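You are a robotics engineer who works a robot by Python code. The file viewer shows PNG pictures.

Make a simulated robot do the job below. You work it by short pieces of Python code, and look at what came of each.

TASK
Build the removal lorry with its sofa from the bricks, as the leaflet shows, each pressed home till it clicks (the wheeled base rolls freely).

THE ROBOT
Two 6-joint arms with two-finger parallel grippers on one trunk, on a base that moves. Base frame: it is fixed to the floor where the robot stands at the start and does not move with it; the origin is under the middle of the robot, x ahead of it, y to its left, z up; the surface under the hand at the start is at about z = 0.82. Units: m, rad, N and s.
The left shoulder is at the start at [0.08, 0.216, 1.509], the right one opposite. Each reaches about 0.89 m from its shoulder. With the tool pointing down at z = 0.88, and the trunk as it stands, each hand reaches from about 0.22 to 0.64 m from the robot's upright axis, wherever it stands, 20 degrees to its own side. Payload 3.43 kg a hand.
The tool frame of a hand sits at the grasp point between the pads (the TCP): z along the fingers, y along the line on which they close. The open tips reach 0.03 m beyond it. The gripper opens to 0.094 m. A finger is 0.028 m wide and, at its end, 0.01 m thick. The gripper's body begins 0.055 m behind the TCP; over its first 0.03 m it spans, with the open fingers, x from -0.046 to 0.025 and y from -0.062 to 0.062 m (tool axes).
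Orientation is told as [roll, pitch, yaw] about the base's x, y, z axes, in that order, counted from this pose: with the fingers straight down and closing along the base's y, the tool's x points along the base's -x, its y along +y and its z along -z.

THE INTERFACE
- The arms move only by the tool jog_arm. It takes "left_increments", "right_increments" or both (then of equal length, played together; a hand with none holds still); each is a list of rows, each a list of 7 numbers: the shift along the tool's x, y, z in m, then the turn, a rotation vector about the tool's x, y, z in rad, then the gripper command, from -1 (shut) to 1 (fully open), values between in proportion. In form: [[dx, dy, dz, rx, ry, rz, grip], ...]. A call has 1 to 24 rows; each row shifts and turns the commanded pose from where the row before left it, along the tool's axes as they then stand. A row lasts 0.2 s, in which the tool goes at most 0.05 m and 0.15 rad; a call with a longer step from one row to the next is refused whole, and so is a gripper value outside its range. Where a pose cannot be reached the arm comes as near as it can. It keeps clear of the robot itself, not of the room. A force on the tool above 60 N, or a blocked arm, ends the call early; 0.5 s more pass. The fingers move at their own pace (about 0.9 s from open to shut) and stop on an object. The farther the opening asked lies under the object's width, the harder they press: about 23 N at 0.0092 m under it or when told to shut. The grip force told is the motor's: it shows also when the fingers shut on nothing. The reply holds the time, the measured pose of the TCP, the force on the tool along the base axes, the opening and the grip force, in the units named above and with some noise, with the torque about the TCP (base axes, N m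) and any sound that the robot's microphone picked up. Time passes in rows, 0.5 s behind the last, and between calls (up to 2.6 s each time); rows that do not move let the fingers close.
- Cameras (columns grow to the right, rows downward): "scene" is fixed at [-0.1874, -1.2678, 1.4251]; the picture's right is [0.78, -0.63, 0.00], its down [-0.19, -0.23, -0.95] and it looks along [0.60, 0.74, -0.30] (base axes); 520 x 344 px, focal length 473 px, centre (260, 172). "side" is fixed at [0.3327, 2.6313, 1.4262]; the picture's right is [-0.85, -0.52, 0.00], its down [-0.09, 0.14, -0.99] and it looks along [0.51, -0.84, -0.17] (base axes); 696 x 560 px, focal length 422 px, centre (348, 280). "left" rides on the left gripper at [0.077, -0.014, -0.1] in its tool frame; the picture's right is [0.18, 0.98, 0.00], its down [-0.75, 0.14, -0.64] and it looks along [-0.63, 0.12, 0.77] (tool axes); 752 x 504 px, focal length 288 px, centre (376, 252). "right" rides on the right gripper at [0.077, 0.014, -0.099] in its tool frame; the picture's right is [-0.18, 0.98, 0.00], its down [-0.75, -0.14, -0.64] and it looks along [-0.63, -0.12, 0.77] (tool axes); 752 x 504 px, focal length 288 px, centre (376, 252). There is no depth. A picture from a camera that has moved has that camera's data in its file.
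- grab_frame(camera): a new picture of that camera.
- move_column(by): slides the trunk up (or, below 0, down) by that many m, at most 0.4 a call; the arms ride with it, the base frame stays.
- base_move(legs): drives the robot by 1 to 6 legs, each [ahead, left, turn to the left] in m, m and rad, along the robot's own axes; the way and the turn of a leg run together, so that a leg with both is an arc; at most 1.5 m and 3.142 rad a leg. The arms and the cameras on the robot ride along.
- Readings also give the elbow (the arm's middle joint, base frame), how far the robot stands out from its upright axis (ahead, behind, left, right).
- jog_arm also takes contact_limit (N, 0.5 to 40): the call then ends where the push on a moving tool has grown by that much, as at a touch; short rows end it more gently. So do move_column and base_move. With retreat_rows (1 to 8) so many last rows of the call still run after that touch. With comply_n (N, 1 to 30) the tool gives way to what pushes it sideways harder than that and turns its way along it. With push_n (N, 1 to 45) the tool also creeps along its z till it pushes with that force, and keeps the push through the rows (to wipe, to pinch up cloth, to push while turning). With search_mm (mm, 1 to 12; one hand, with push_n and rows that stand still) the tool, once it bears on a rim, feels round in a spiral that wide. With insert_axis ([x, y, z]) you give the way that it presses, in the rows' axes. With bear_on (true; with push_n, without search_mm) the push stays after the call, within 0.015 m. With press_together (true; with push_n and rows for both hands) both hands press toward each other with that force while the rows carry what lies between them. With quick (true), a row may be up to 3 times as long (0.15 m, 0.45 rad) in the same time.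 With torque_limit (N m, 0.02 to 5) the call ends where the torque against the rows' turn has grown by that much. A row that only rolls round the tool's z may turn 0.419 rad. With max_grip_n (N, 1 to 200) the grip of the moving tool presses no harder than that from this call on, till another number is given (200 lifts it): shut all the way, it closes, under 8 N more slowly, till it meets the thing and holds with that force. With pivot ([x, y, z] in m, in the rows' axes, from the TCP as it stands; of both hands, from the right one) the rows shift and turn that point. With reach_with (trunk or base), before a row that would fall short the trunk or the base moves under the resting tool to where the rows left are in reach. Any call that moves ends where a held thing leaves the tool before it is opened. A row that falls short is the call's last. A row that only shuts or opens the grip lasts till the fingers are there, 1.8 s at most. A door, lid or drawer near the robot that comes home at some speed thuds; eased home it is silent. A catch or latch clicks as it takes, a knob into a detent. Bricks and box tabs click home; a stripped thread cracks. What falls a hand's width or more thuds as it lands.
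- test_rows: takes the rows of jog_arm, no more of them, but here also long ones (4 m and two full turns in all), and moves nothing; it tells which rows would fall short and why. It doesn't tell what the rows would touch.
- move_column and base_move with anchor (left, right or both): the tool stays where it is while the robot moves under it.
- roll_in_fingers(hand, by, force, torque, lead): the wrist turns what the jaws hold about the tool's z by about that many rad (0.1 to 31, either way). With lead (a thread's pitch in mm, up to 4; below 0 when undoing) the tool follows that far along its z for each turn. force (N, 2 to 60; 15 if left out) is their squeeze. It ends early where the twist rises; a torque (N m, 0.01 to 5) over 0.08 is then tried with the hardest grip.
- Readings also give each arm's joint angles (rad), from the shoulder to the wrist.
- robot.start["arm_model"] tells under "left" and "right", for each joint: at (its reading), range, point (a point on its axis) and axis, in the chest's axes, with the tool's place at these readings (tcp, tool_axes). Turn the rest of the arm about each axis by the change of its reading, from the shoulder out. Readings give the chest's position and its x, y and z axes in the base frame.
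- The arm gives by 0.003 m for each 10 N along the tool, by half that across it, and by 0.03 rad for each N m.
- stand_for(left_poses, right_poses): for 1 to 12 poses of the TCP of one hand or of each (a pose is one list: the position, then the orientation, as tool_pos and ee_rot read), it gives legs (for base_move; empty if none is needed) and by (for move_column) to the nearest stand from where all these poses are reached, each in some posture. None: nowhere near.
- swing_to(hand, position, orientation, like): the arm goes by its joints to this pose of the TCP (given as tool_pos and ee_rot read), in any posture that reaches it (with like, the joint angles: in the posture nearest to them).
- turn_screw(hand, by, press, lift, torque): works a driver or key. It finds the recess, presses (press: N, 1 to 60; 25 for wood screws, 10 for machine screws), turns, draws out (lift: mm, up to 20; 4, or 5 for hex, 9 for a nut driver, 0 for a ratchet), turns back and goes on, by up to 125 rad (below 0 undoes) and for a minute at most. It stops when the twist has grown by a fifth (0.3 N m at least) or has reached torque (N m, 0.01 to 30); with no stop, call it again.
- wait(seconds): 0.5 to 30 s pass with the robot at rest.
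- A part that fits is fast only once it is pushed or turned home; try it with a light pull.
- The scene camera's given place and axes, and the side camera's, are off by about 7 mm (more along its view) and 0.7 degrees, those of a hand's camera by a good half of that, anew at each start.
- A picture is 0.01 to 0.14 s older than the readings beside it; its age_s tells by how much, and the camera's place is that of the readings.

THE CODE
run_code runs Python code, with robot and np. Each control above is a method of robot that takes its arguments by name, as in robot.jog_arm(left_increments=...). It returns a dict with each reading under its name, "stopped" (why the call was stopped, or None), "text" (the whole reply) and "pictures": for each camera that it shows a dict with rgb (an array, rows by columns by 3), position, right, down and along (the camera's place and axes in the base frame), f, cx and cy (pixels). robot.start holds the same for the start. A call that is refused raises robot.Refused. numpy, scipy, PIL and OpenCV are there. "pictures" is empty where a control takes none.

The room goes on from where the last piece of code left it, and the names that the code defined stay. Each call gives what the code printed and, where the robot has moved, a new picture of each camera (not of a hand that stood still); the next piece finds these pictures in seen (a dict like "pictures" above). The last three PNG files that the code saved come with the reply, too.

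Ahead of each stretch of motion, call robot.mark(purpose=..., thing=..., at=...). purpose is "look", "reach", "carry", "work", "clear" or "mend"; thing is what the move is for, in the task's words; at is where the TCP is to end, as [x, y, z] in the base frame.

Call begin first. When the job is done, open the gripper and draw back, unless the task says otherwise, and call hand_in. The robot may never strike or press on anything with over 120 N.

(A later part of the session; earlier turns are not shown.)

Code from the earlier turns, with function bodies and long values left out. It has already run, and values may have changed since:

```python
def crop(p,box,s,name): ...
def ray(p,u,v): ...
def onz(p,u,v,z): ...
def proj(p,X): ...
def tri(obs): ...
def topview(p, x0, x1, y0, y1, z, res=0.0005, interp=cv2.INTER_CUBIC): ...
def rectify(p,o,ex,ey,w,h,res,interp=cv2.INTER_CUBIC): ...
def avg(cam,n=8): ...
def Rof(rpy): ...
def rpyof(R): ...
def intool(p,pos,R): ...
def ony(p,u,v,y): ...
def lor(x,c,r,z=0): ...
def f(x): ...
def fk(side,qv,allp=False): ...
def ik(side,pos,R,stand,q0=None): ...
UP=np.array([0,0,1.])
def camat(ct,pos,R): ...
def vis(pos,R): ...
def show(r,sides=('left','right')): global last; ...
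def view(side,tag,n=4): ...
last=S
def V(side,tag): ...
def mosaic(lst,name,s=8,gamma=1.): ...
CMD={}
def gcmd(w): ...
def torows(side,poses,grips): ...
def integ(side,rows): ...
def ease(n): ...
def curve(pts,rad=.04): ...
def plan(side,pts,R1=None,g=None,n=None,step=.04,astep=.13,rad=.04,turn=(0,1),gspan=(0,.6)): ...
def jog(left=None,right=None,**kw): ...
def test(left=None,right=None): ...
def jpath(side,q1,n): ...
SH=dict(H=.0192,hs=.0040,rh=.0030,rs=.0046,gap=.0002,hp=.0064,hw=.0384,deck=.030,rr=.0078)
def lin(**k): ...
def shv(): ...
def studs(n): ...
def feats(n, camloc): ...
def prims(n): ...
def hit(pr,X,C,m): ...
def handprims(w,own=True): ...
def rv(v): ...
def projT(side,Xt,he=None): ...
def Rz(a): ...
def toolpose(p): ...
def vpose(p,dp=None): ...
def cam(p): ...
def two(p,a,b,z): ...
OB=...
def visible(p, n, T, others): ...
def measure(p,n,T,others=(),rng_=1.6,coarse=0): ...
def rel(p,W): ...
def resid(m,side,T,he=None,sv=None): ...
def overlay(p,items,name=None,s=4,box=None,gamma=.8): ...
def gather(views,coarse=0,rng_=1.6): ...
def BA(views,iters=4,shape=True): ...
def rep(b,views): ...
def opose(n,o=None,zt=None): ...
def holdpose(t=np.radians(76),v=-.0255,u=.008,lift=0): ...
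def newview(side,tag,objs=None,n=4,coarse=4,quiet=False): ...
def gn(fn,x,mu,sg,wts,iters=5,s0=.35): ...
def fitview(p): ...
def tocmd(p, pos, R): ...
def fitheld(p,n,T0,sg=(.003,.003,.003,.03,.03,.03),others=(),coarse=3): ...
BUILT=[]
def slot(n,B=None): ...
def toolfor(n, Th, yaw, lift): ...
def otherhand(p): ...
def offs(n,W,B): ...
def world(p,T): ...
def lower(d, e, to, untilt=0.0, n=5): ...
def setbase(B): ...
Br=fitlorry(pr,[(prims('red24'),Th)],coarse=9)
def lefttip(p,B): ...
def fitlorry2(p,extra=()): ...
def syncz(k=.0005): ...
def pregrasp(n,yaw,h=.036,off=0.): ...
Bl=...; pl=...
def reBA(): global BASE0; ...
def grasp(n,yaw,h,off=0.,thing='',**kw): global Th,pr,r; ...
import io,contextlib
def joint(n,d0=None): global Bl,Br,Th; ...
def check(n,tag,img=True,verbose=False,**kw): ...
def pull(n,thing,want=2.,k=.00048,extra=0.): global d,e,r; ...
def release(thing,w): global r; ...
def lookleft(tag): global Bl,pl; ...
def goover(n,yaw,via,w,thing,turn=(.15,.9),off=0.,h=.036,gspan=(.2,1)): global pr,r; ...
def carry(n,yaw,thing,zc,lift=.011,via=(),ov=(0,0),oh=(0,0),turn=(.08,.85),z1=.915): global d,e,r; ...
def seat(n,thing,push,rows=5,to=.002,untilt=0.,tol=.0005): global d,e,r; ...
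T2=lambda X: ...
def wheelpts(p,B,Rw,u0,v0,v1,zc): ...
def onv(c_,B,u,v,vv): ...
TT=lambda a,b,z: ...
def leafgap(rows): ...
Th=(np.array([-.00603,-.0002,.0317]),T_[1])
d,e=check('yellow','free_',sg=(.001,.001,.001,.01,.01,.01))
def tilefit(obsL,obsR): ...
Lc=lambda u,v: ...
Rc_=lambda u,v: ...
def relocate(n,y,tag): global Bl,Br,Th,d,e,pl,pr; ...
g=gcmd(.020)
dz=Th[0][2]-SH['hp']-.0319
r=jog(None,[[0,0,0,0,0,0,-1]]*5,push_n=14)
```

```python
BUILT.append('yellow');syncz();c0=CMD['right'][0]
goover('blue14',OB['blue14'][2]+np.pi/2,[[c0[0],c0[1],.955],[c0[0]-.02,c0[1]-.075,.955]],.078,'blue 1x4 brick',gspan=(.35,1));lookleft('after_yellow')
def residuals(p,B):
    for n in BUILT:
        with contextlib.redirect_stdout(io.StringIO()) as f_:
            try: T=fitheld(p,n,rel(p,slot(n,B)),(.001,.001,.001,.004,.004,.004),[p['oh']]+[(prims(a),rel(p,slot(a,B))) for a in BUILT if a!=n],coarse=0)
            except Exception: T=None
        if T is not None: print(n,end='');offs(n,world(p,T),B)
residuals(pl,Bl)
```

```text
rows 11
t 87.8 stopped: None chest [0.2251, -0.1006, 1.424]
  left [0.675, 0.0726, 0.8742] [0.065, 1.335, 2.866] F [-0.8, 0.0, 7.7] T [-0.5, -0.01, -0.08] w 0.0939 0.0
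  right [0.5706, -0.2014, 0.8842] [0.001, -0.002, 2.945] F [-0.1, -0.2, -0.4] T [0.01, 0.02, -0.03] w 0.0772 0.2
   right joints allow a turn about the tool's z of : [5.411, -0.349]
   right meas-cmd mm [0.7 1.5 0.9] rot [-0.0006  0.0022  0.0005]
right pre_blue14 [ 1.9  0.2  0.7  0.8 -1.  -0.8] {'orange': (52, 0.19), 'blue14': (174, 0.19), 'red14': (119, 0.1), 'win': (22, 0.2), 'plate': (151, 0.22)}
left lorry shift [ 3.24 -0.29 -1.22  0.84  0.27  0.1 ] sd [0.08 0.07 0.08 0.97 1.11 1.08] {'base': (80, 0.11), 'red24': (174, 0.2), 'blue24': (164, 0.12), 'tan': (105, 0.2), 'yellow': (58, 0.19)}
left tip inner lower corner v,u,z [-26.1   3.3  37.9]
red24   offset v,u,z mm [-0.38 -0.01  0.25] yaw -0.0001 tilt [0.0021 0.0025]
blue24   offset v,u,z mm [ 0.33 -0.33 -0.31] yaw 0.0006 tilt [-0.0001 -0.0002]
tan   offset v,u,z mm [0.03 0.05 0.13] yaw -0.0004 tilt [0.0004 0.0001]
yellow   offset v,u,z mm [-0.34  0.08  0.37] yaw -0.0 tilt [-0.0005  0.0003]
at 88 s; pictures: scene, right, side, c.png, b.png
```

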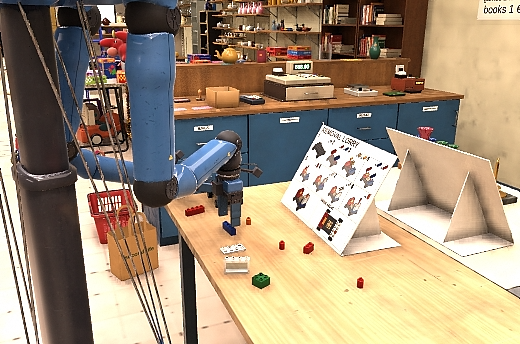

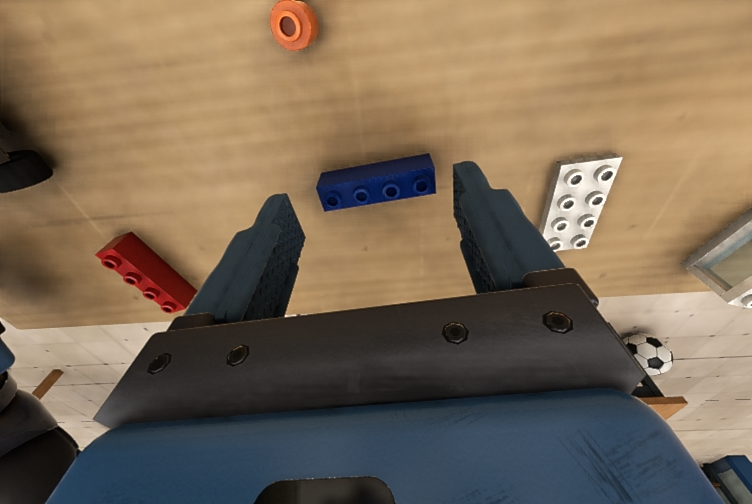

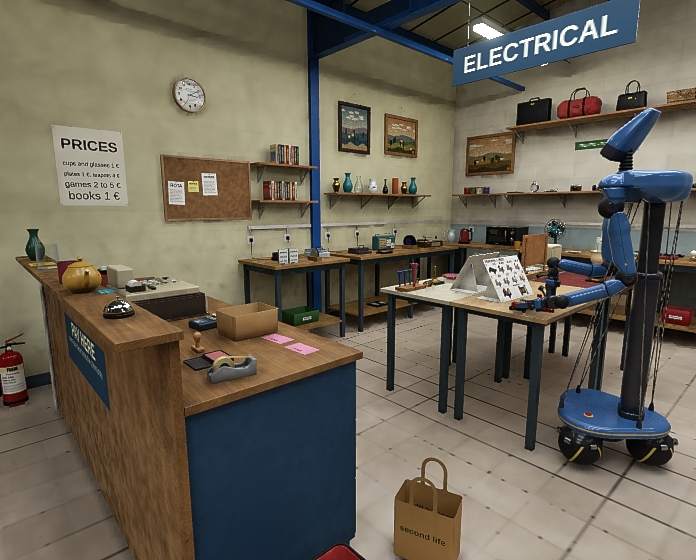

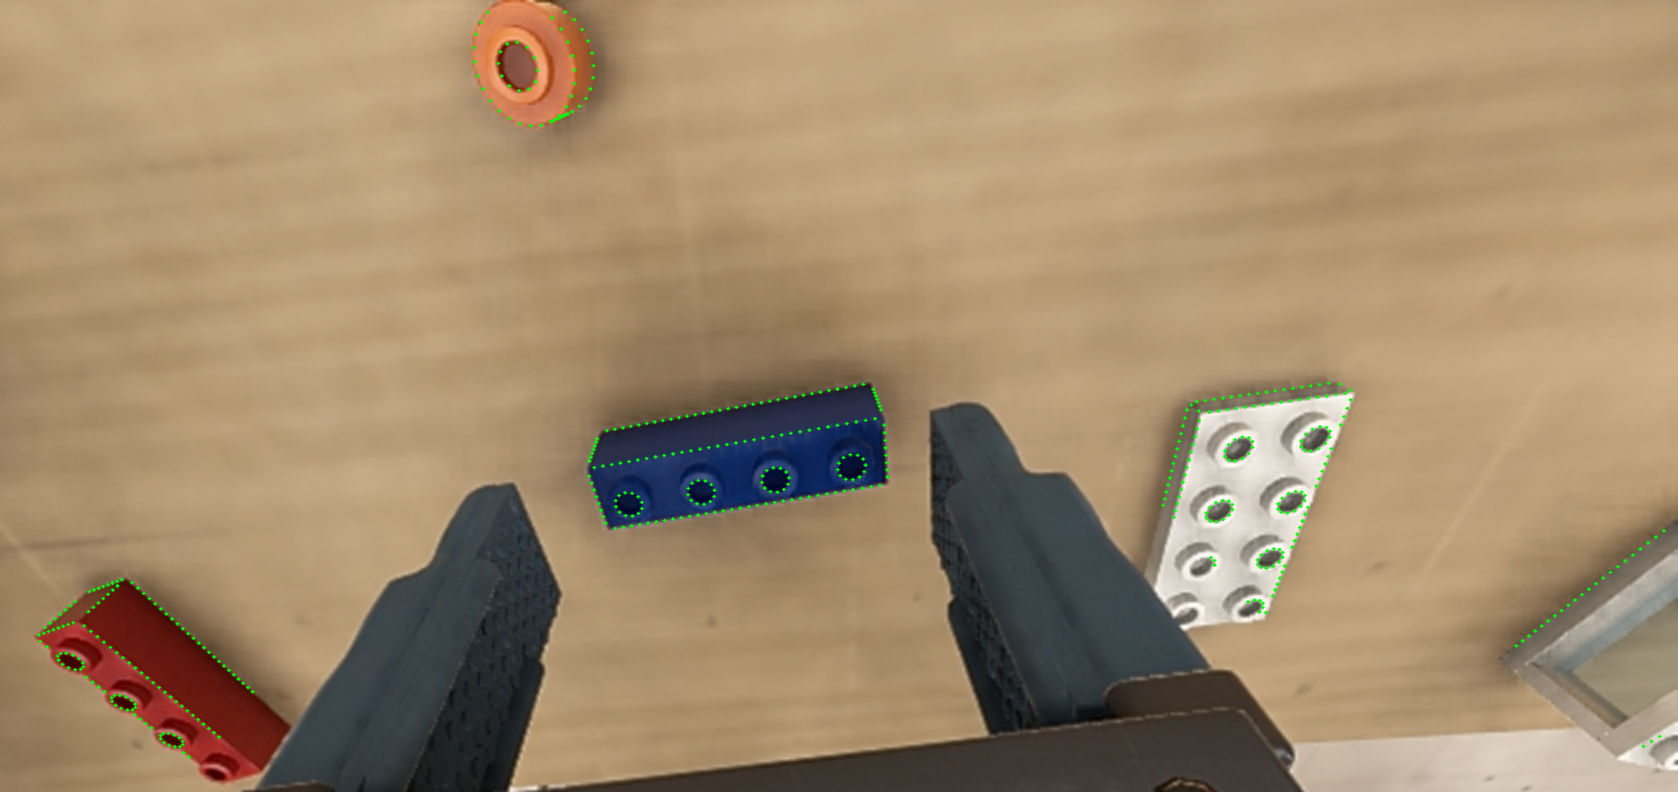

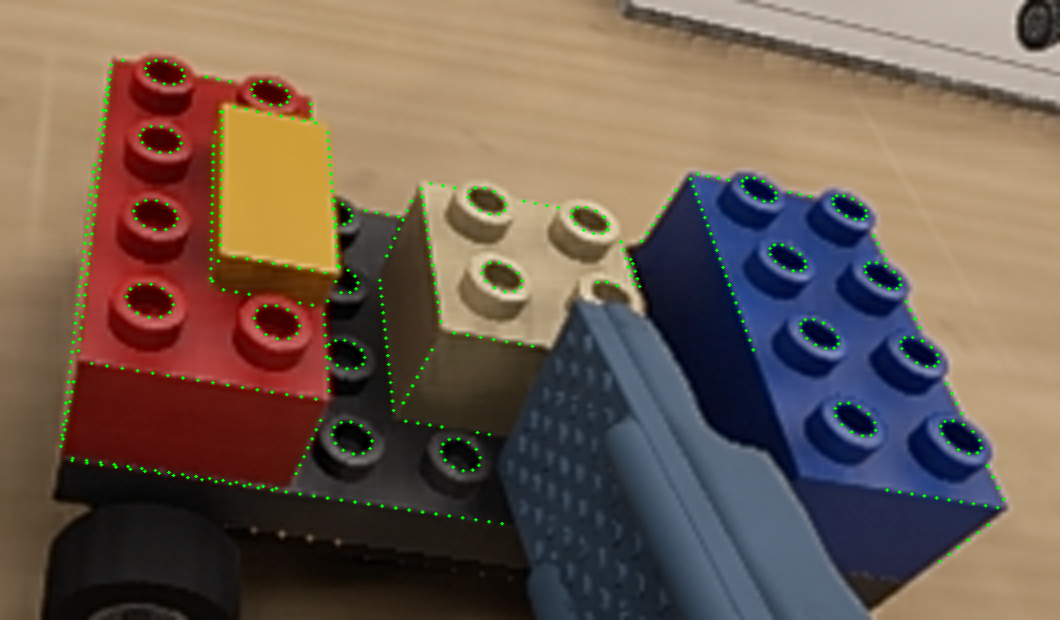

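```python
reBA()
grasp('blue14',OB['blue14'][2]+np.pi/2,.007,thing='blue 1x4 brick')
OB['base'][:2]+=[.001,0]
if abs(r['right_grip_width']-.0634)<.002:
    YP=OB['base'][2]+np.pi/2;carry('blue14',YP,'blue 1x4 brick (cab back)',.945,turn=(.08,.88),z1=.925)
```

```text
HE [-7.25  1.55  4.45  2.5   7.57  0.56  0.7   0.05] {'H': 18.7, 'hs': 4.38, 'rh': 2.89, 'rs': 4.6, 'gap': 0.27, 'hp': 5.87, 'hw': 38.57, 'deck': 31.81, 'rr': 7.65, 'zt': 818.67, 'fw': 13.42, 'fz': 28.81}
delta [-0.0023 -0.001  -0.0297]
t 90.3 stopped: None chest [0.2249, -0.1009, 1.424]
  left [0.675, 0.0724, 0.8742] [0.065, 1.337, 2.864] F [-1.2, 0.2, 8.4] T [-0.54, 0.0, -0.08] w 0.0939 0.1
  right [0.5679, -0.2038, 0.8541] [0.0, 0.002, 2.945] F [0.3, 0.1, 0.6] T [-0.02, -0.04, 0.01] w 0.0634 23.1
   right joints allow a turn about the tool's z of : [5.411, -0.349]
   right meas-cmd mm [0.3 0.  0.6] rot [ 0.     -0.0015 -0.0006]
held blue14 bottom centre in tool [-0.67 -0.21 35.42] tilt [ 0.0007 -0.0001] xaxis [-0.0017 -1.      0.0001] sd [0.19 0.14 0.33 4.77 3.78 3.69] 142 0.15
rows 18
t 94.5 stopped: None chest [0.225, -0.1006, 1.424]
  left [0.675, 0.0726, 0.8742] [0.067, 1.337, 2.866] F [-1.8, 0.4, 9.3] T [-0.49, -0.03, -0.03] w 0.0939 0.1
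  right [0.6902, -0.0282, 0.9178] [-0.002, -0.003, 1.242] F [0.0, 0.0, -0.4] T [-0.01, -0.01, 0.0] w 0.0634 22.5
   right joints allow a turn about the tool's z of : [3.491, -2.269]
   right meas-cmd mm [0.2 1.4 1.2] rot [ 0.0022 -0.0029  0.0001]
right only [-0.59  0.25 12.32] left [-0.85  0.43 12.38]
joint [('r', 'base', 70, 0.2), ('r', 'red24', 83, 0.2), ('r', 'blue24', 150, 0.2), ('r', 'tan', 78, 0.2), ('r', 'yellow', 52, 0.2), ('r', 'blue14', 136, 0.21), ('l', 'base', 79, 0.11), ('l', 'red24', 172, 0.19), ('l', 'blue24', 70, 0.31), ('l', 'tan', 108, 0.2), ('l', 'yellow', 58, 0.19), ('l', 'blue14', 78, 0.19)] sd [0.11 0.09 0.08 3.71 2.55 2.5 ]
   offset v,u,z mm [-0.59  0.25 12.28] yaw -0.0019 tilt [-0.0037 -0.0009]
   in tool [-0.44 -0.11 35.14] [-0.0035  0.    ] base [ 0.7038  0.0095 -0.3268]
left tip inner lower corner v,u,z [-25.9   3.3  37.5]
at 95 s; pictures: scene, right, side, a.png
```

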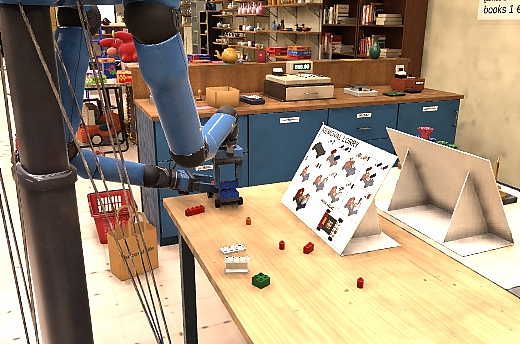

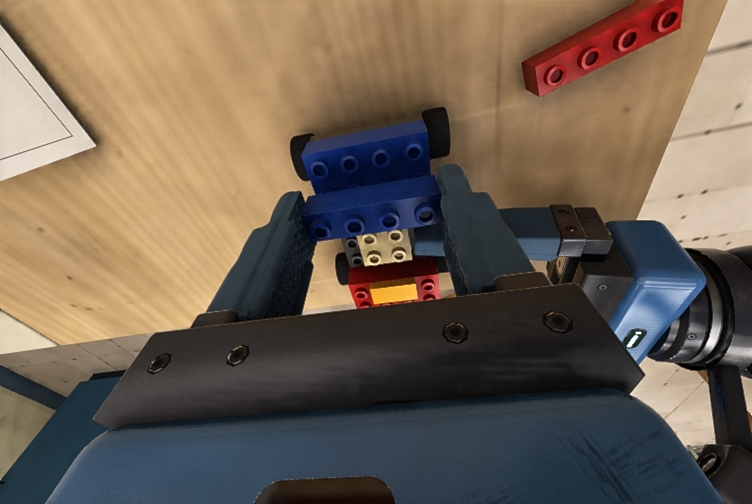

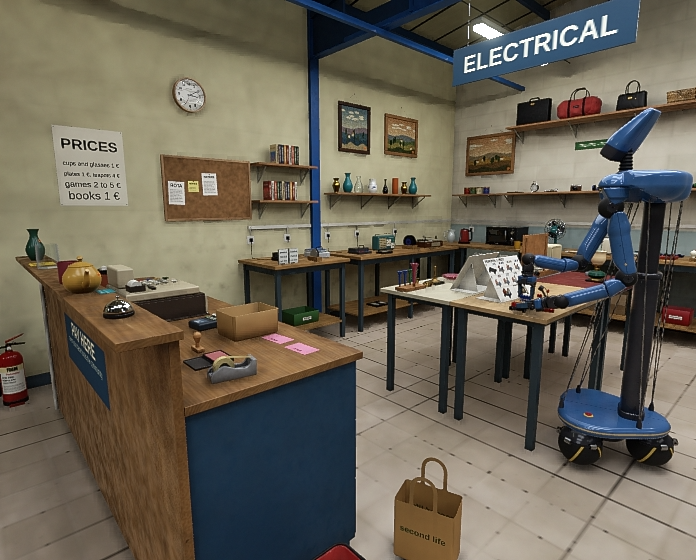

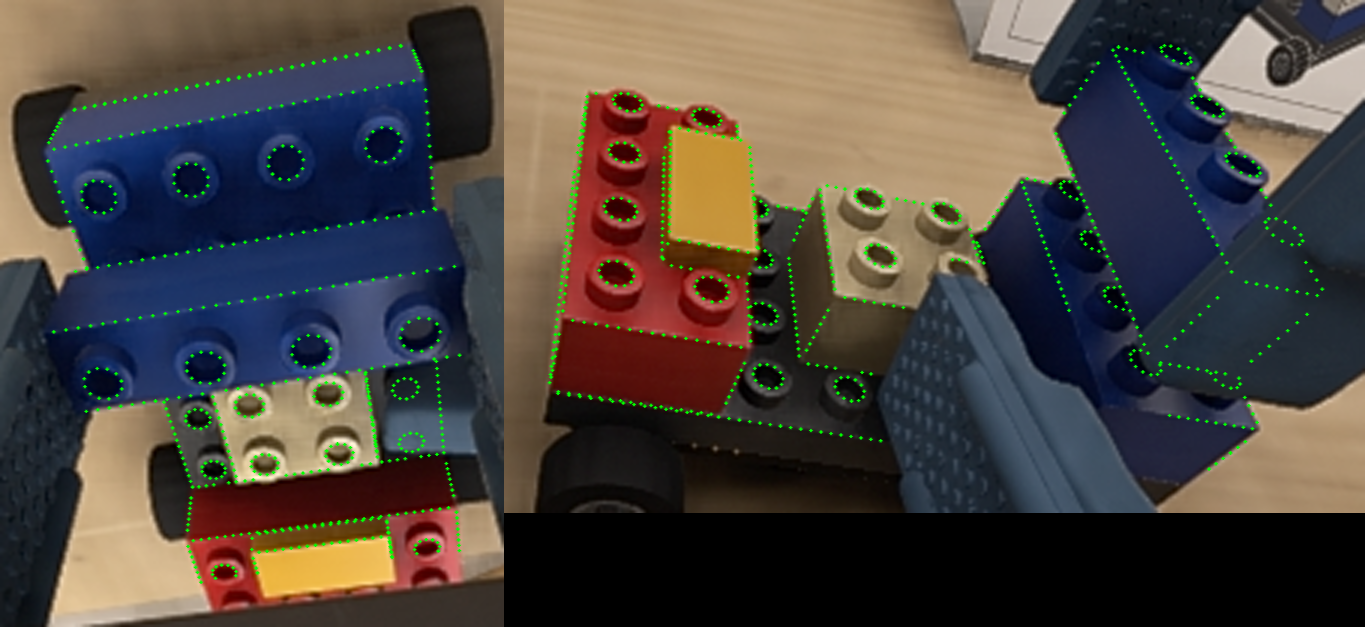

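```python
seat('blue14','blue 1x4 brick',20)
if r.get('heard')=='click':
    BUILT.append('blue14');F=pull('blue14','blue 1x4 brick',want=2.5)
    if F<-1 and d[2]<.0006: release('blue 1x4 brick',.075)
# room around the red 1x4, in the left hand's tool frame
Lp,LR=np.array(last['left_tool_pos']),Rof(last['left_ee_rot'])
tp,tR=pregrasp('red14',OB['red14'][2]+np.pi/2,.007)
for z in(0,.03,.06,.09):
    X=(np.array([[x,y,zz] for x in(-.025,.025) for y in(-.062,.062) for zz in(-.055,-.1)]+[[-.046,y,zz] for y in(-.018,.018) for zz in(-.06,-.11)]+[[-.043,0,-.16],[-.019,-.055,0],[-.019,.055,0]])@tR.T+tp+UP*z-Lp)@LR
    print(z,'closest y in left tool',X[:,1].min().round(4))
```

```text
t 95.8 stopped: None chest [0.2242, -0.1, 1.4228]
  left [0.675, 0.0726, 0.8742] [0.059, 1.338, 2.86] F [-1.0, -0.5, 7.9] T [-0.48, -0.01, -0.07] w 0.0939 0.0
  right [0.6915, -0.0295, 0.9082] [-0.002, -0.003, 1.242] F [-0.7, 1.3, 3.7] T [0.0, 0.02, 0.0] w 0.0634 22.9
   right joints allow a turn about the tool's z of : [3.491, -2.269]
   right meas-cmd mm [1.1 0.5 1.9] rot [ 0.0022 -0.0029 -0.0018]
right only [-0.13 -0.02  3.29] left [-0.43  0.48  3.29]
joint [('r', 'base', 72, 0.15), ('r', 'red24', 51, 0.2), ('r', 'blue24', 143, 0.2), ('r', 'tan', 107, 0.2), ('r', 'yellow', 20, 0.5), ('r', 'blue14', 137, 0.21), ('l', 'base', 80, 0.12), ('l', 'red24', 177, 0.2), ('l', 'blue24', 31, 0.38), ('l', 'tan', 107, 0.21), ('l', 'yellow', 59, 0.19), ('l', 'blue14', 83, 0.23)] sd [0.11 0.08 0.09 3.67 2.68 2.59]
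   offset v,u,z mm [-0.11  0.13  3.07] yaw 0.001 tilt [-0.0018 -0.0068]
   in tool [-0.57 -0.12 35.26] [ 0.0018 -0.0012] base [ 0.7047  0.0091 -0.3284]
left tip inner lower corner v,u,z [-25.7   3.2  37.3]
t 97.1 stopped: None chest [0.2224, -0.1008, 1.423]
  left [0.6748, 0.0729, 0.8745] [0.043, 1.337, 2.849] F [0.9, 1.3, 6.4] T [-0.38, -0.07, 0.06] w 0.0935 0.0
  right [0.6908, -0.0294, 0.9037] [0.0, -0.005, 1.242] F [-2.1, -0.6, 18.4] T [-0.03, 0.3, 0.02] w 0.0634 23.1
   left_mean force : [0.76, 0.88, 6.5]
   right_mean force : [-2.09, -0.2, 13.97]
   right joints allow a turn about the tool's z of : [3.491, -2.269]
   heard : click
   right meas-cmd mm [ 0.4  0.6 -2.6] rot [ 0.0047 -0.0016 -0.0018]
right only [-0.15  0.08  0.09] left [-0.67  0.73  0.19]
joint [('r', 'base', 79, 0.2), ('r', 'red24', 46, 0.1), ('r', 'blue24', 138, 0.2), ('r', 'tan', 108, 0.2), ('r', 'yellow', 16, 0.55), ('r', 'blue14', 133, 0.21), ('l', 'base', 81, 0.1), ('l', 'red24', 193, 0.2), ('l', 'blue24', 27, 0.31), ('l', 'tan', 108, 0.2), ('l', 'yellow', 58, 0.2), ('l', 'blue14', 84, 0.28)] sd [0.11 0.11 0.09 4.3  2.69 2.74]
   offset v,u,z mm [-0.13  0.23 -0.1 ] yaw -0.0007 tilt [-0.0001 -0.0143]
   in tool [-0.66 -0.1  35.19] [ 0.0084 -0.0014] base [ 0.7044  0.0097 -0.3277]
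left tip inner lower corner v,u,z [-26.    3.1  37.6]
t 97.9 stopped: None chest [0.2246, -0.1006, 1.4226]
  left [0.675, 0.0724, 0.8742] [0.064, 1.337, 2.862] F [-1.6, -1.0, 8.6] T [-0.55, -0.05, -0.07] w 0.0941 0.0
  right [0.6912, -0.0286, 0.9056] [0.0, -0.005, 1.242] F [-0.4, 1.9, -1.6] T [0.1, 0.11, 0.0] w 0.0634 22.7
   right joints allow a turn about the tool's z of : [3.491, -2.269]
   right meas-cmd mm [0.8 1.4 1.6] rot [ 0.0047 -0.0016 -0.0018]
right only [-0.17  0.1   0.16] left [-0.62  0.86  0.16]
joint [('r', 'base', 78, 0.19), ('r', 'red24', 47, 0.19), ('r', 'blue24', 138, 0.21), ('r', 'tan', 108, 0.2), ('r', 'yellow', 16, 0.55), ('r', 'blue14', 130, 0.21), ('l', 'base', 80, 0.11), ('l', 'red24', 170, 0.19), ('l', 'blue24', 32, 0.31), ('l', 'tan', 108, 0.2), ('l', 'yellow', 58, 0.19), ('l', 'blue14', 80, 0.3)] sd [0.11 0.11 0.09 4.43 2.77 2.82]
   offset v,u,z mm [-0.12  0.31 -0.08] yaw -0.0006 tilt [ 0.0006 -0.0179]
   in tool [-0.73 -0.1  35.16] [ 0.0121 -0.0018] base [ 0.7047  0.0097 -0.3276]
left tip inner lower corner v,u,z [-25.9   3.3  37.5]
t 98.8 stopped: None chest [0.2247, -0.1007, 1.4228]
  left [0.675, 0.0724, 0.8742] [0.061, 1.334, 2.863] F [-1.0, -0.4, 8.7] T [-0.5, -0.03, -0.04] w 0.0941 0.1
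  right [0.6917, -0.0287, 0.906] [0.001, 0.003, 1.242] F [0.1, 0.1, 1.4] T [0.0, -0.01, 0.01] w 0.075 0.1
   left_mean force : [-1.0, -0.07, 8.3]
   right_mean force : [-0.59, 0.62, -0.42]
   right joints allow a turn about the tool's z of : [3.491, -2.269]
   right meas-cmd mm [1.3 1.3 2. ] rot [-0.0025  0.0019 -0.0018]
0 closest y in left tool 0.0792
0.03 closest y in left tool 0.0797
0.06 closest y in left tool 0.0801
0.09 closest y in left tool 0.0805
at 99 s; pictures: scene, right, side, a.png
```

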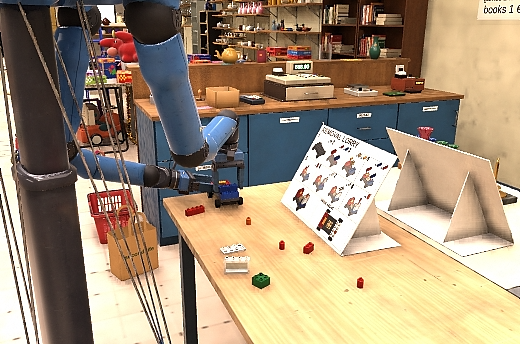

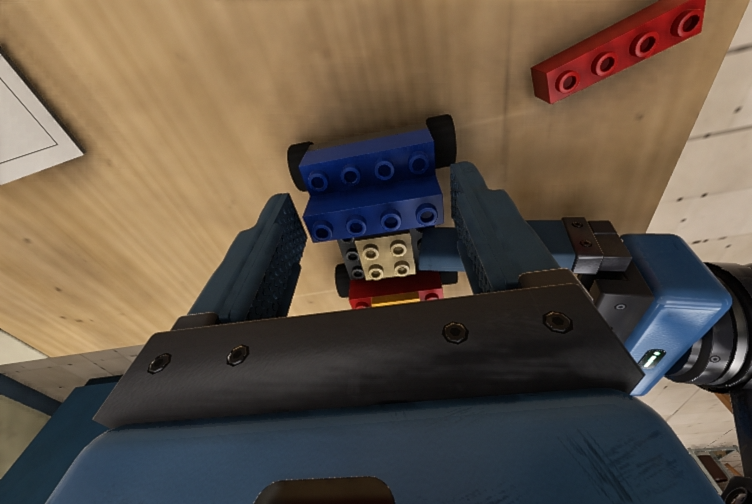

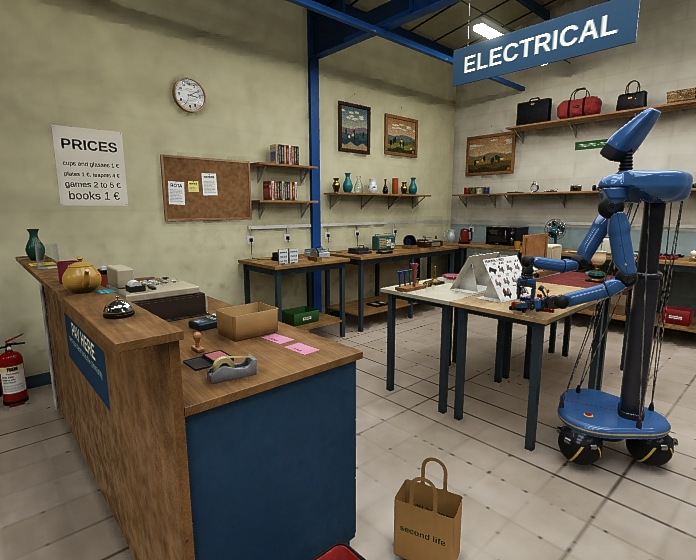

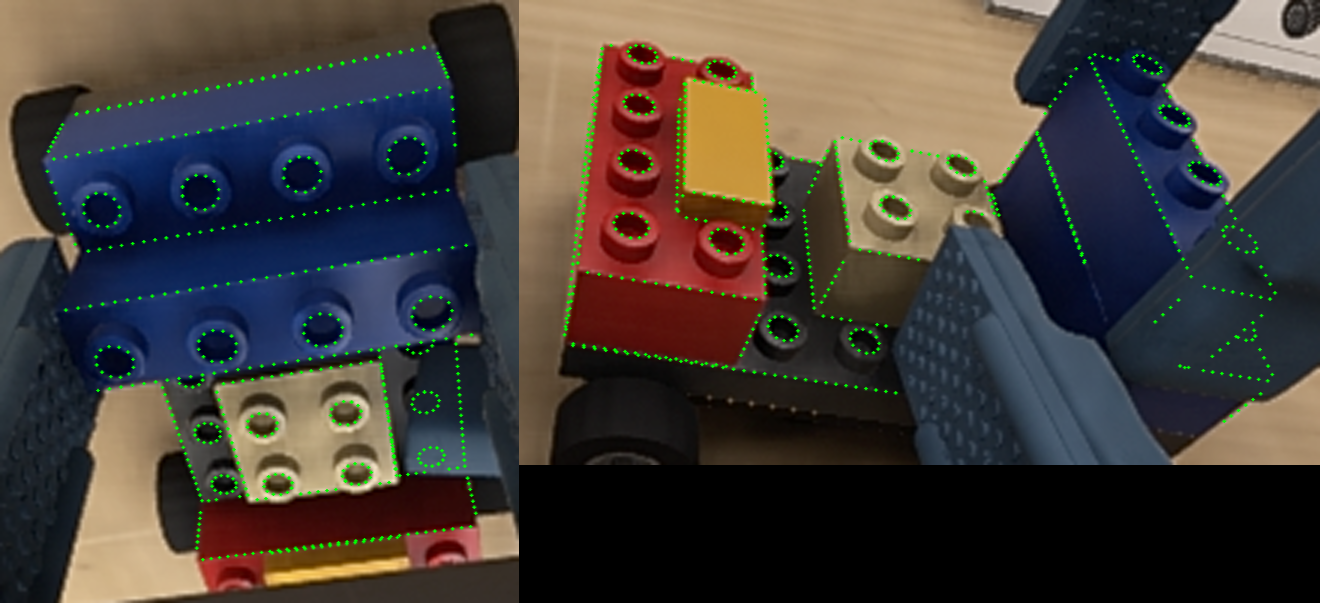

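```python
c0=CMD['right'][0];yw=OB['red14'][2]+np.pi/2;tp,tR=pregrasp('red14',yw)
rr=plan('right',[[c0[0],c0[1],.945],[tp[0],tp[1]-.008,.935],tp],tR,g=gcmd(.078),turn=(.2,.8),rad=.04,gspan=(.3,1))
t=robot.test_rows(right_increments=rr+[[0,0,.03,0,0,0,rr[-1][6]]])['text'];print(t)
if 'every row' in t:
    robot.mark(purpose='reach',thing='red 1x4 brick',at=list(map(float,tp)))
    r=jog(None,rr);p_=dict(side='right')
    pr=newview('right','pre_red14');overlay(pr,[(k,rel(pr,opose(k))) for k in pr['m']],'c.png',2.5);lookleft('after_blue14');residuals(pl,Bl)
    if not r['stopped'] and 'red14' in pr['m'] and np.median(abs(pr['m']['red14']['r']))<.3 and len(pr['m']['red14']['r'])>140:
        grasp('red14',yw,.007,thing='red 1x4 brick')
```

```text
every row is in reach
t 100.7 stopped: None chest [0.2247, -0.1005, 1.4228]
  left [0.6751, 0.0725, 0.8742] [0.064, 1.337, 2.864] F [-1.9, 0.5, 7.9] T [-0.53, -0.05, -0.08] w 0.0941 0.0
  right [0.5644, -0.0223, 0.8853] [-0.007, 0.0, 1.539] F [-0.4, 0.5, -0.5] T [0.02, 0.01, 0.03] w 0.0783 0.0
   right joints allow a turn about the tool's z of : [3.665, -2.269]
   right meas-cmd mm [1.6 1.5 1.8] rot [-0.0002 -0.007  -0.0012]
right pre_red14 [ 0.4 -0.8 -0.3 -0.  -0.1  0.1] {'red14': (167, 0.17)}
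left lorry shift [ 1.11 -2.   -0.38  0.79  0.4   0.67] sd [0.07 0.07 0.07 1.01 1.06 1.11] {'base': (80, 0.1), 'red24': (173, 0.2), 'blue24': (53, 0.3), 'tan': (106, 0.2), 'yellow': (58, 0.2), 'blue14': (135, 0.11)}
left tip inner lower corner v,u,z [-25.9   3.3  37.5]
red24   offset v,u,z mm [-0.36 -0.01  0.23] yaw -0.0006 tilt [0.0016 0.0022]
blue24   offset v,u,z mm [ 0.24 -0.21 -0.37] yaw 0.0004 tilt [0.0013 0.0007]
tan   offset v,u,z mm [0.08 0.04 0.07] yaw -0.0007 tilt [ 0.0004 -0.0001]
yellow   offset v,u,z mm [-0.36  0.06  0.35] yaw -0.0003 tilt [-0.0009  0.0003]
blue14   offset v,u,z mm [ 0.19 -0.23 -0.16] yaw -0.0001 tilt [ 0.0013 -0.0006]
delta [-0.0013 -0.0004 -0.0299]
t 103.3 stopped: None chest [0.2246, -0.1006, 1.4228]
  left [0.6751, 0.0725, 0.8742] [0.064, 1.337, 2.864] F [-1.1, 0.3, 8.6] T [-0.54, -0.02, -0.1] w 0.0941 0.1
  right [0.5611, -0.0236, 0.8542] [0.003, 0.002, 1.537] F [0.3, -0.4, 0.0] T [-0.01, 0.01, 0.01] w 0.0632 23.1
   right joints allow a turn about the tool's z of : [3.665, -2.269]
   right meas-cmd mm [-0.4  0.6  0.6] rot [-0.0029 -0.0034 -0.0052]
held red14 bottom centre in tool [ 0.42 -0.24 35.12] tilt [0.0019 0.0018] xaxis [-0.0011 -1.     -0.0018] sd [0.2  0.14 0.34 4.82 3.63 3.59] 140 0.2
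at 103 s; pictures: scene, right, side, c.png, b.png
```

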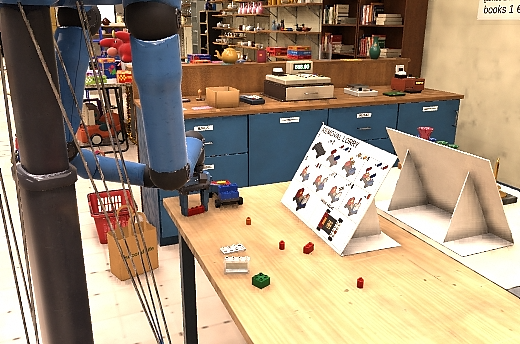

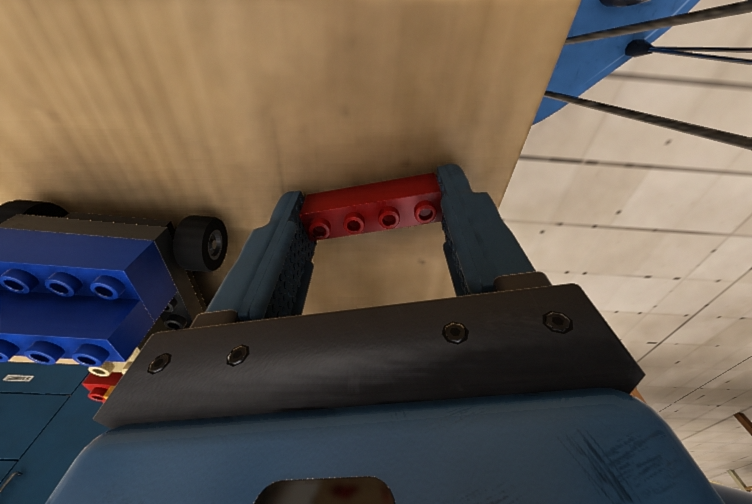

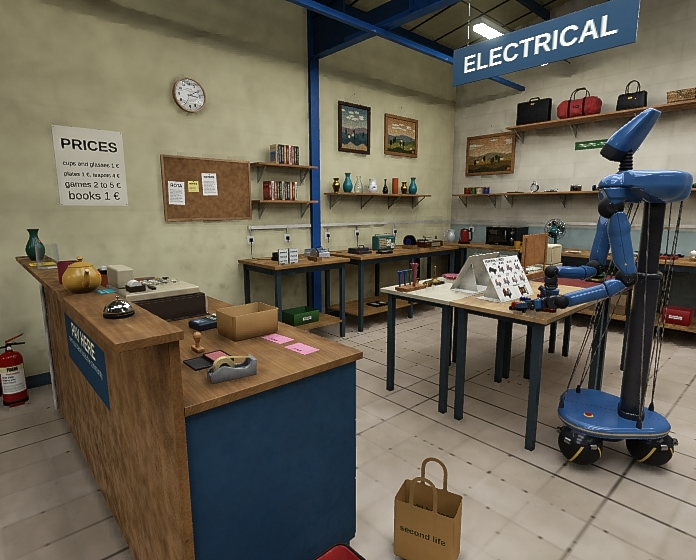

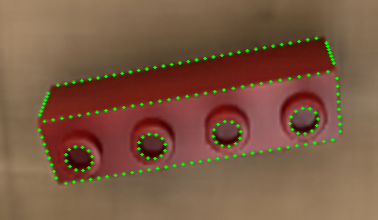

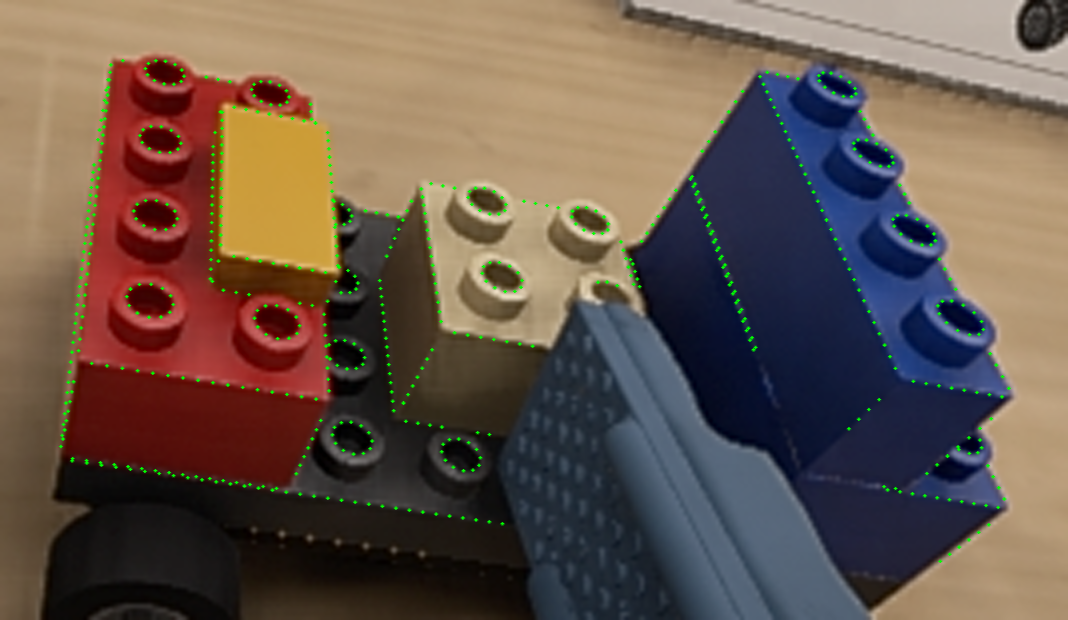

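```python
YP=OB['base'][2]+np.pi/2;carry('red14',YP,'red 1x4 brick (sofa back)',.955,lift=.012,via=[TT(.635,.205,.957)],oh=(0,-.0005),turn=(.2,.8),z1=.95)
```

```text
rows 9
t 105.7 stopped: None chest [0.2246, -0.1004, 1.4228]
  left [0.6751, 0.0726, 0.8742] [0.066, 1.337, 2.866] F [-0.8, -0.2, 8.4] T [-0.55, -0.07, -0.08] w 0.0941 0.0
  right [0.724, 0.0619, 0.9182] [0.003, -0.003, 1.245] F [-0.8, 0.7, 0.3] T [0.01, -0.01, 0.0] w 0.0632 22.7
   right joints allow a turn about the tool's z of : [3.491, -2.443]
   right meas-cmd mm [ 1.6 -0.8  0.9] rot [0.0038 0.0019 0.0029]
right only [ 1.01  0.07 12.61] left None
joint [('r', 'base', 118, 0.2), ('r', 'red24', 125, 0.2), ('r', 'tan', 109, 0.21), ('r', 'yellow', 78, 0.25), ('r', 'red14', 140, 0.2), ('l', 'base', 72, 0.2), ('l', 'red24', 60, 0.39), ('l', 'blue24', 55, 0.3), ('l', 'tan', 94, 0.2), ('l', 'blue14', 135, 0.19)] sd [0.14 0.21 0.37 4.18 3.81 3.35]
   offset v,u,z mm [ 0.99  0.06 12.56] yaw 0.0025 tilt [ 0.0007 -0.0019]
   in tool [ 0.52 -0.17 35.08] [-0.0031  0.0004] base [ 0.7045  0.0092 -0.3235]
left tip inner lower corner v,u,z [-25.9   3.3  37.5]
at 106 s; pictures: scene, right, side, a.png
```

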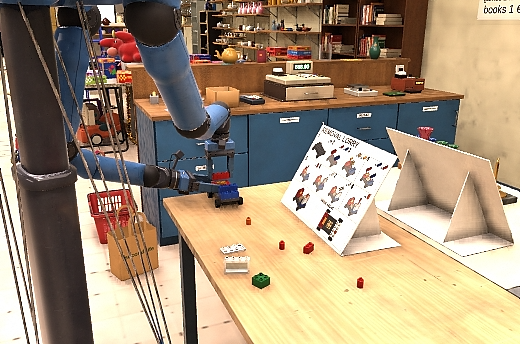

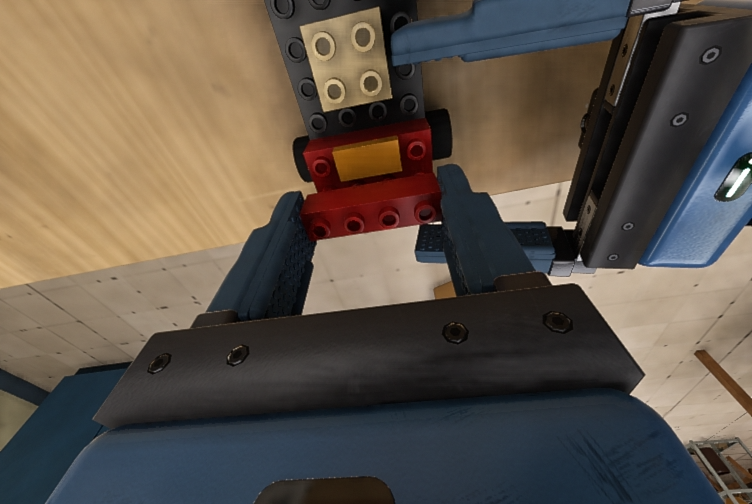

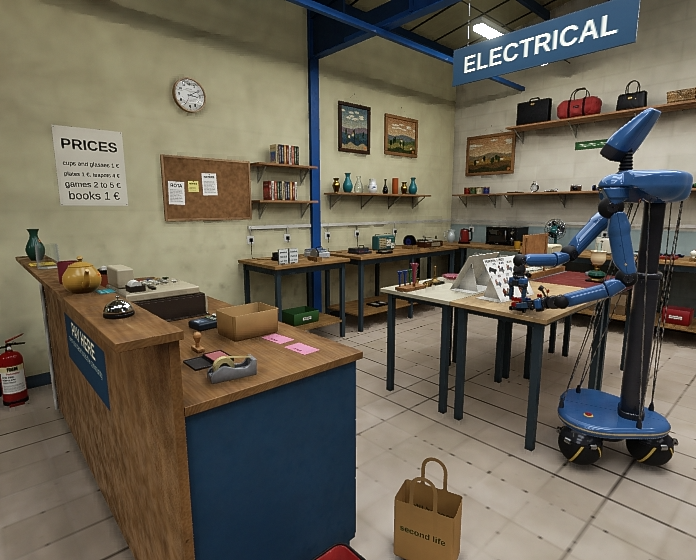

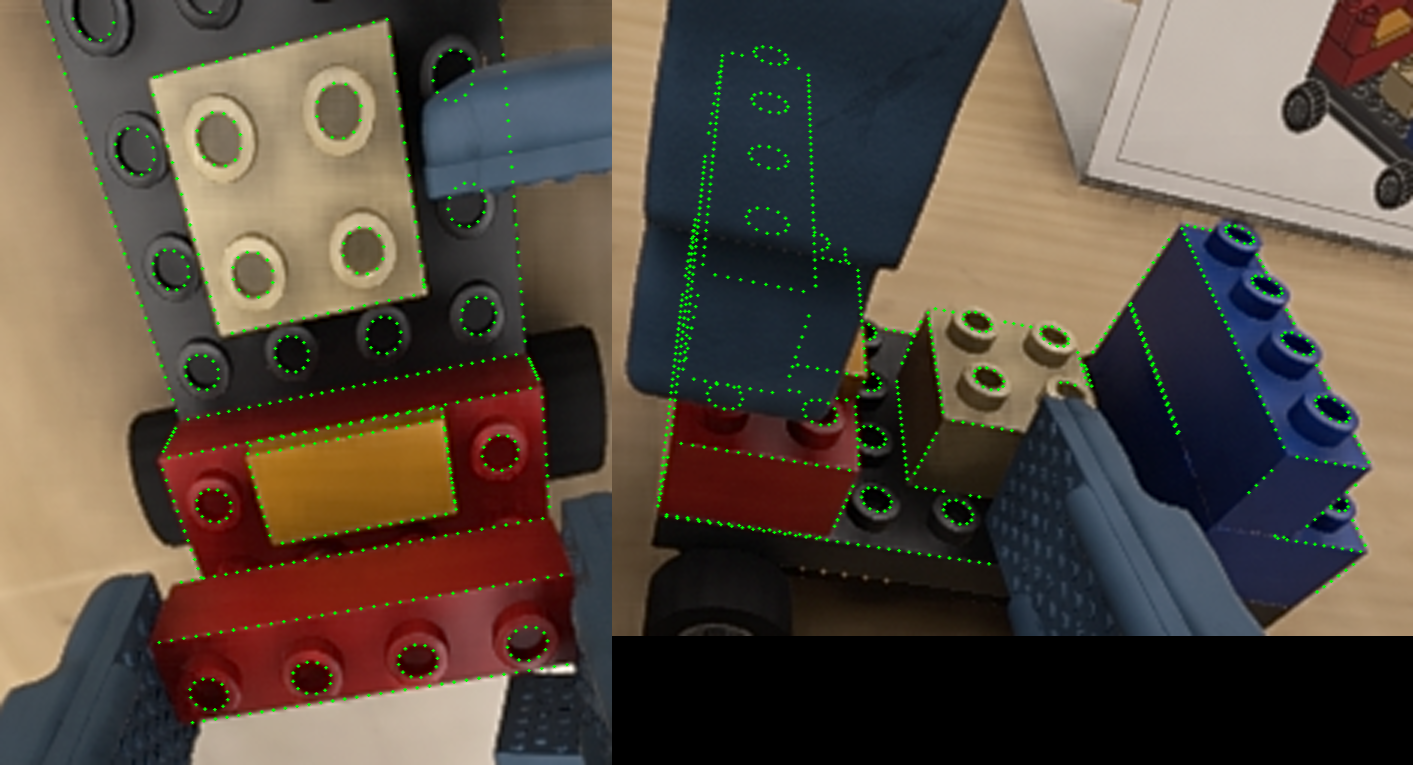

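```python
d[1]-=.0003
seat('red14','red 1x4 brick',20)
if r.get('heard')=='click':
    BUILT.append('red14');F=pull('red14','red 1x4 brick',want=2.5,extra=.0004)
    if F<-1 and d[2]<.0007: release('red 1x4 brick',.075)
```

```text
t 107.1 stopped: None chest [0.2244, -0.1007, 1.4229]
  left [0.6751, 0.0727, 0.8742] [0.058, 1.336, 2.862] F [-1.5, 0.8, 8.5] T [-0.51, -0.03, -0.04] w 0.0939 0.1
  right [0.7226, 0.0644, 0.9084] [0.0, -0.003, 1.236] F [0.8, -1.0, 3.9] T [0.0, 0.05, 0.03] w 0.0632 23.4
   right joints allow a turn about the tool's z of : [3.491, -2.443]
   right meas-cmd mm [1.  1.2 1.7] rot [ 0.0028 -0.001  -0.0036]
right only [0.02 1.3  4.01] left None
joint [('r', 'base', 115, 0.2), ('r', 'red24', 122, 0.2), ('r', 'tan', 117, 0.3), ('r', 'yellow', 78, 0.2), ('r', 'red14', 123, 0.19), ('l', 'base', 61, 0.11), ('l', 'red24', 36, 0.4), ('l', 'blue24', 53, 0.29), ('l', 'tan', 96, 0.2), ('l', 'blue14', 135, 0.11)] sd [0.14 0.24 0.38 4.4  3.8  3.38]
   offset v,u,z mm [0.01 1.28 4.06] yaw -0.0068 tilt [ 0.001  -0.0047]
   in tool [ 0.57 -0.18 34.93] [ 0.0003 -0.0001] base [ 0.7048  0.0098 -0.3254]
left tip inner lower corner v,u,z [-25.9   3.3  37.5]
at 107 s; pictures: scene, right, side, a.png
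```

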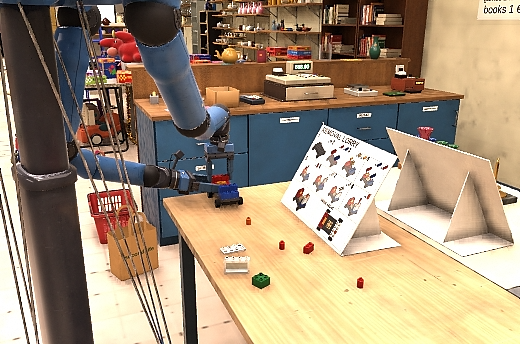

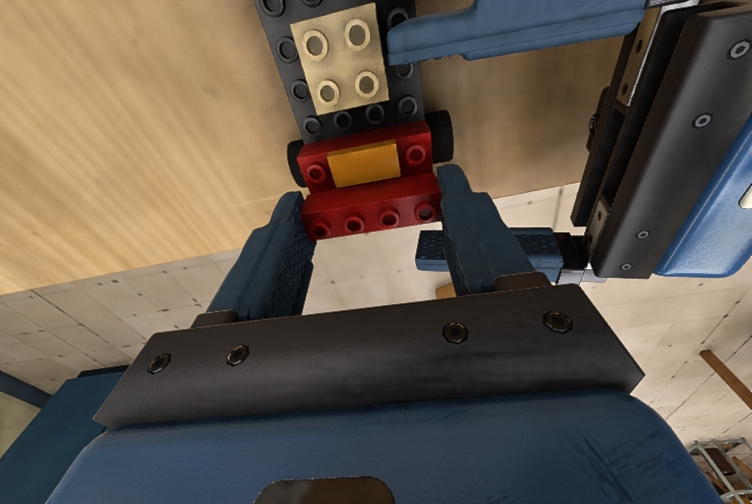

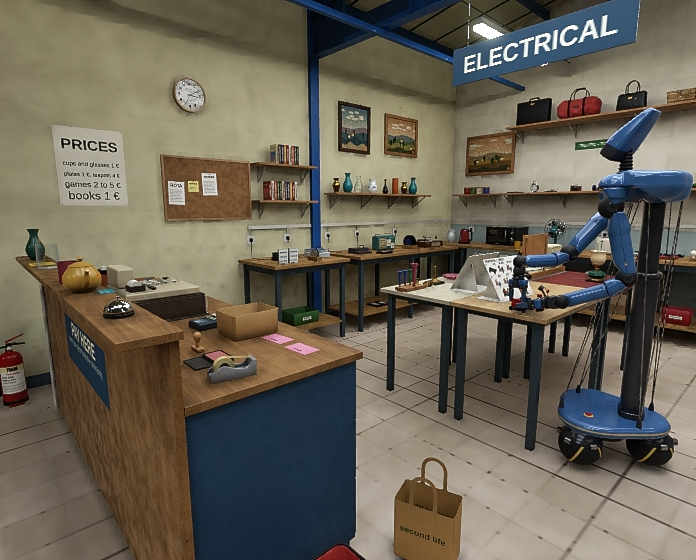

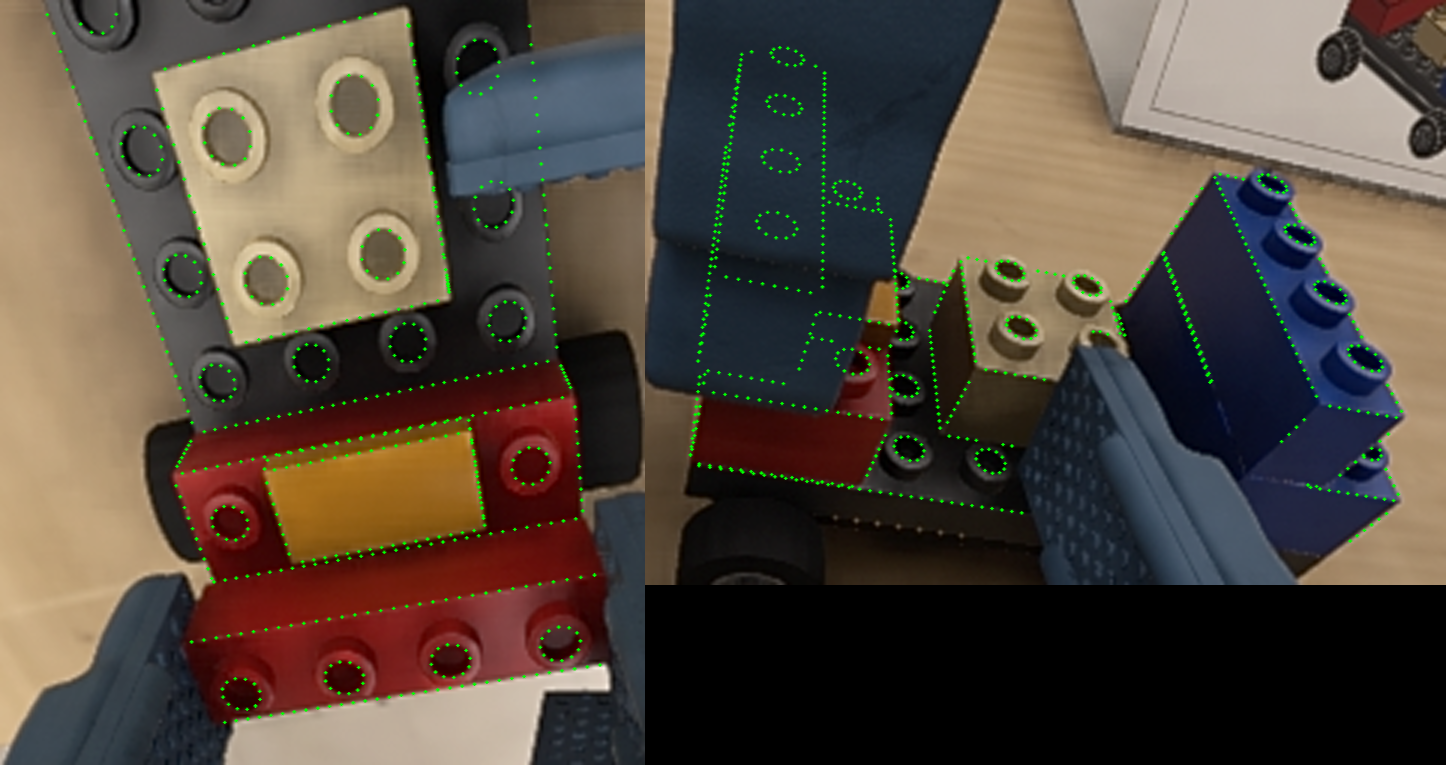

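```python
def nudge(n,thing,push,k=1.15,up=.0003,rows=5,tol=.0005):
    global r,d,e
    c,cR,_=CMD['right']
    r=jog(None,plan('right',[c-Br[1]@[d[0]*k,d[1]*k,-up]],Rz(-e*.7)@cR,n=2));d,e=check(n,'nudge_')
    if push and np.hypot(*d[:2])<tol and abs(e)<.015 and 'heard' not in r:
        r=jog(None,[[0,0,0,0,0,0,-1]]*rows,push_n=push);d,e=check(n,'pressed_')
nudge('red14','red 1x4 brick',20)
if r.get('heard')=='click':
    BUILT.append('red14');F=pull('red14','red 1x4 brick',want=2.5,extra=.0004)
    if F<-1 and d[2]<.0007: release('red 1x4 brick',.075)
```

```text
t 107.7 stopped: None chest [0.2244, -0.1007, 1.4228]
  left [0.675, 0.0722, 0.8742] [0.064, 1.335, 2.864] F [-1.1, -0.4, 7.4] T [-0.54, -0.04, -0.05] w 0.0941 0.1
  right [0.723, 0.0624, 0.9095] [-0.001, -0.006, 1.243] F [0.4, 2.0, 3.5] T [-0.02, 0.08, -0.02] w 0.0632 23.7
   right joints allow a turn about the tool's z of : [3.491, -2.443]
   right meas-cmd mm [1.9 0.6 2.5] rot [ 0.0054 -0.0029 -0.0014]
right only [0.06 1.21 4.26] left None
joint [('r', 'base', 113, 0.2), ('r', 'red24', 122, 0.2), ('r', 'tan', 116, 0.3), ('r', 'yellow', 78, 0.2), ('r', 'red14', 125, 0.19), ('l', 'base', 62, 0.2), ('l', 'red24', 39, 0.31), ('l', 'blue24', 53, 0.3), ('l', 'tan', 90, 0.2), ('l', 'blue14', 138, 0.19)] sd [0.14 0.23 0.38 4.36 3.81 3.36]
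   offset v,u,z mm [0.04 1.2  4.27] yaw 0.0019 tilt [-0.0021 -0.0075]
   in tool [ 0.56 -0.15 34.94] [ 0.0009 -0.0011] base [ 0.7043  0.0083 -0.3242]
left tip inner lower corner v,u,z [-25.9   3.3  37.5]
at 108 s; pictures: scene, side, a.png
```

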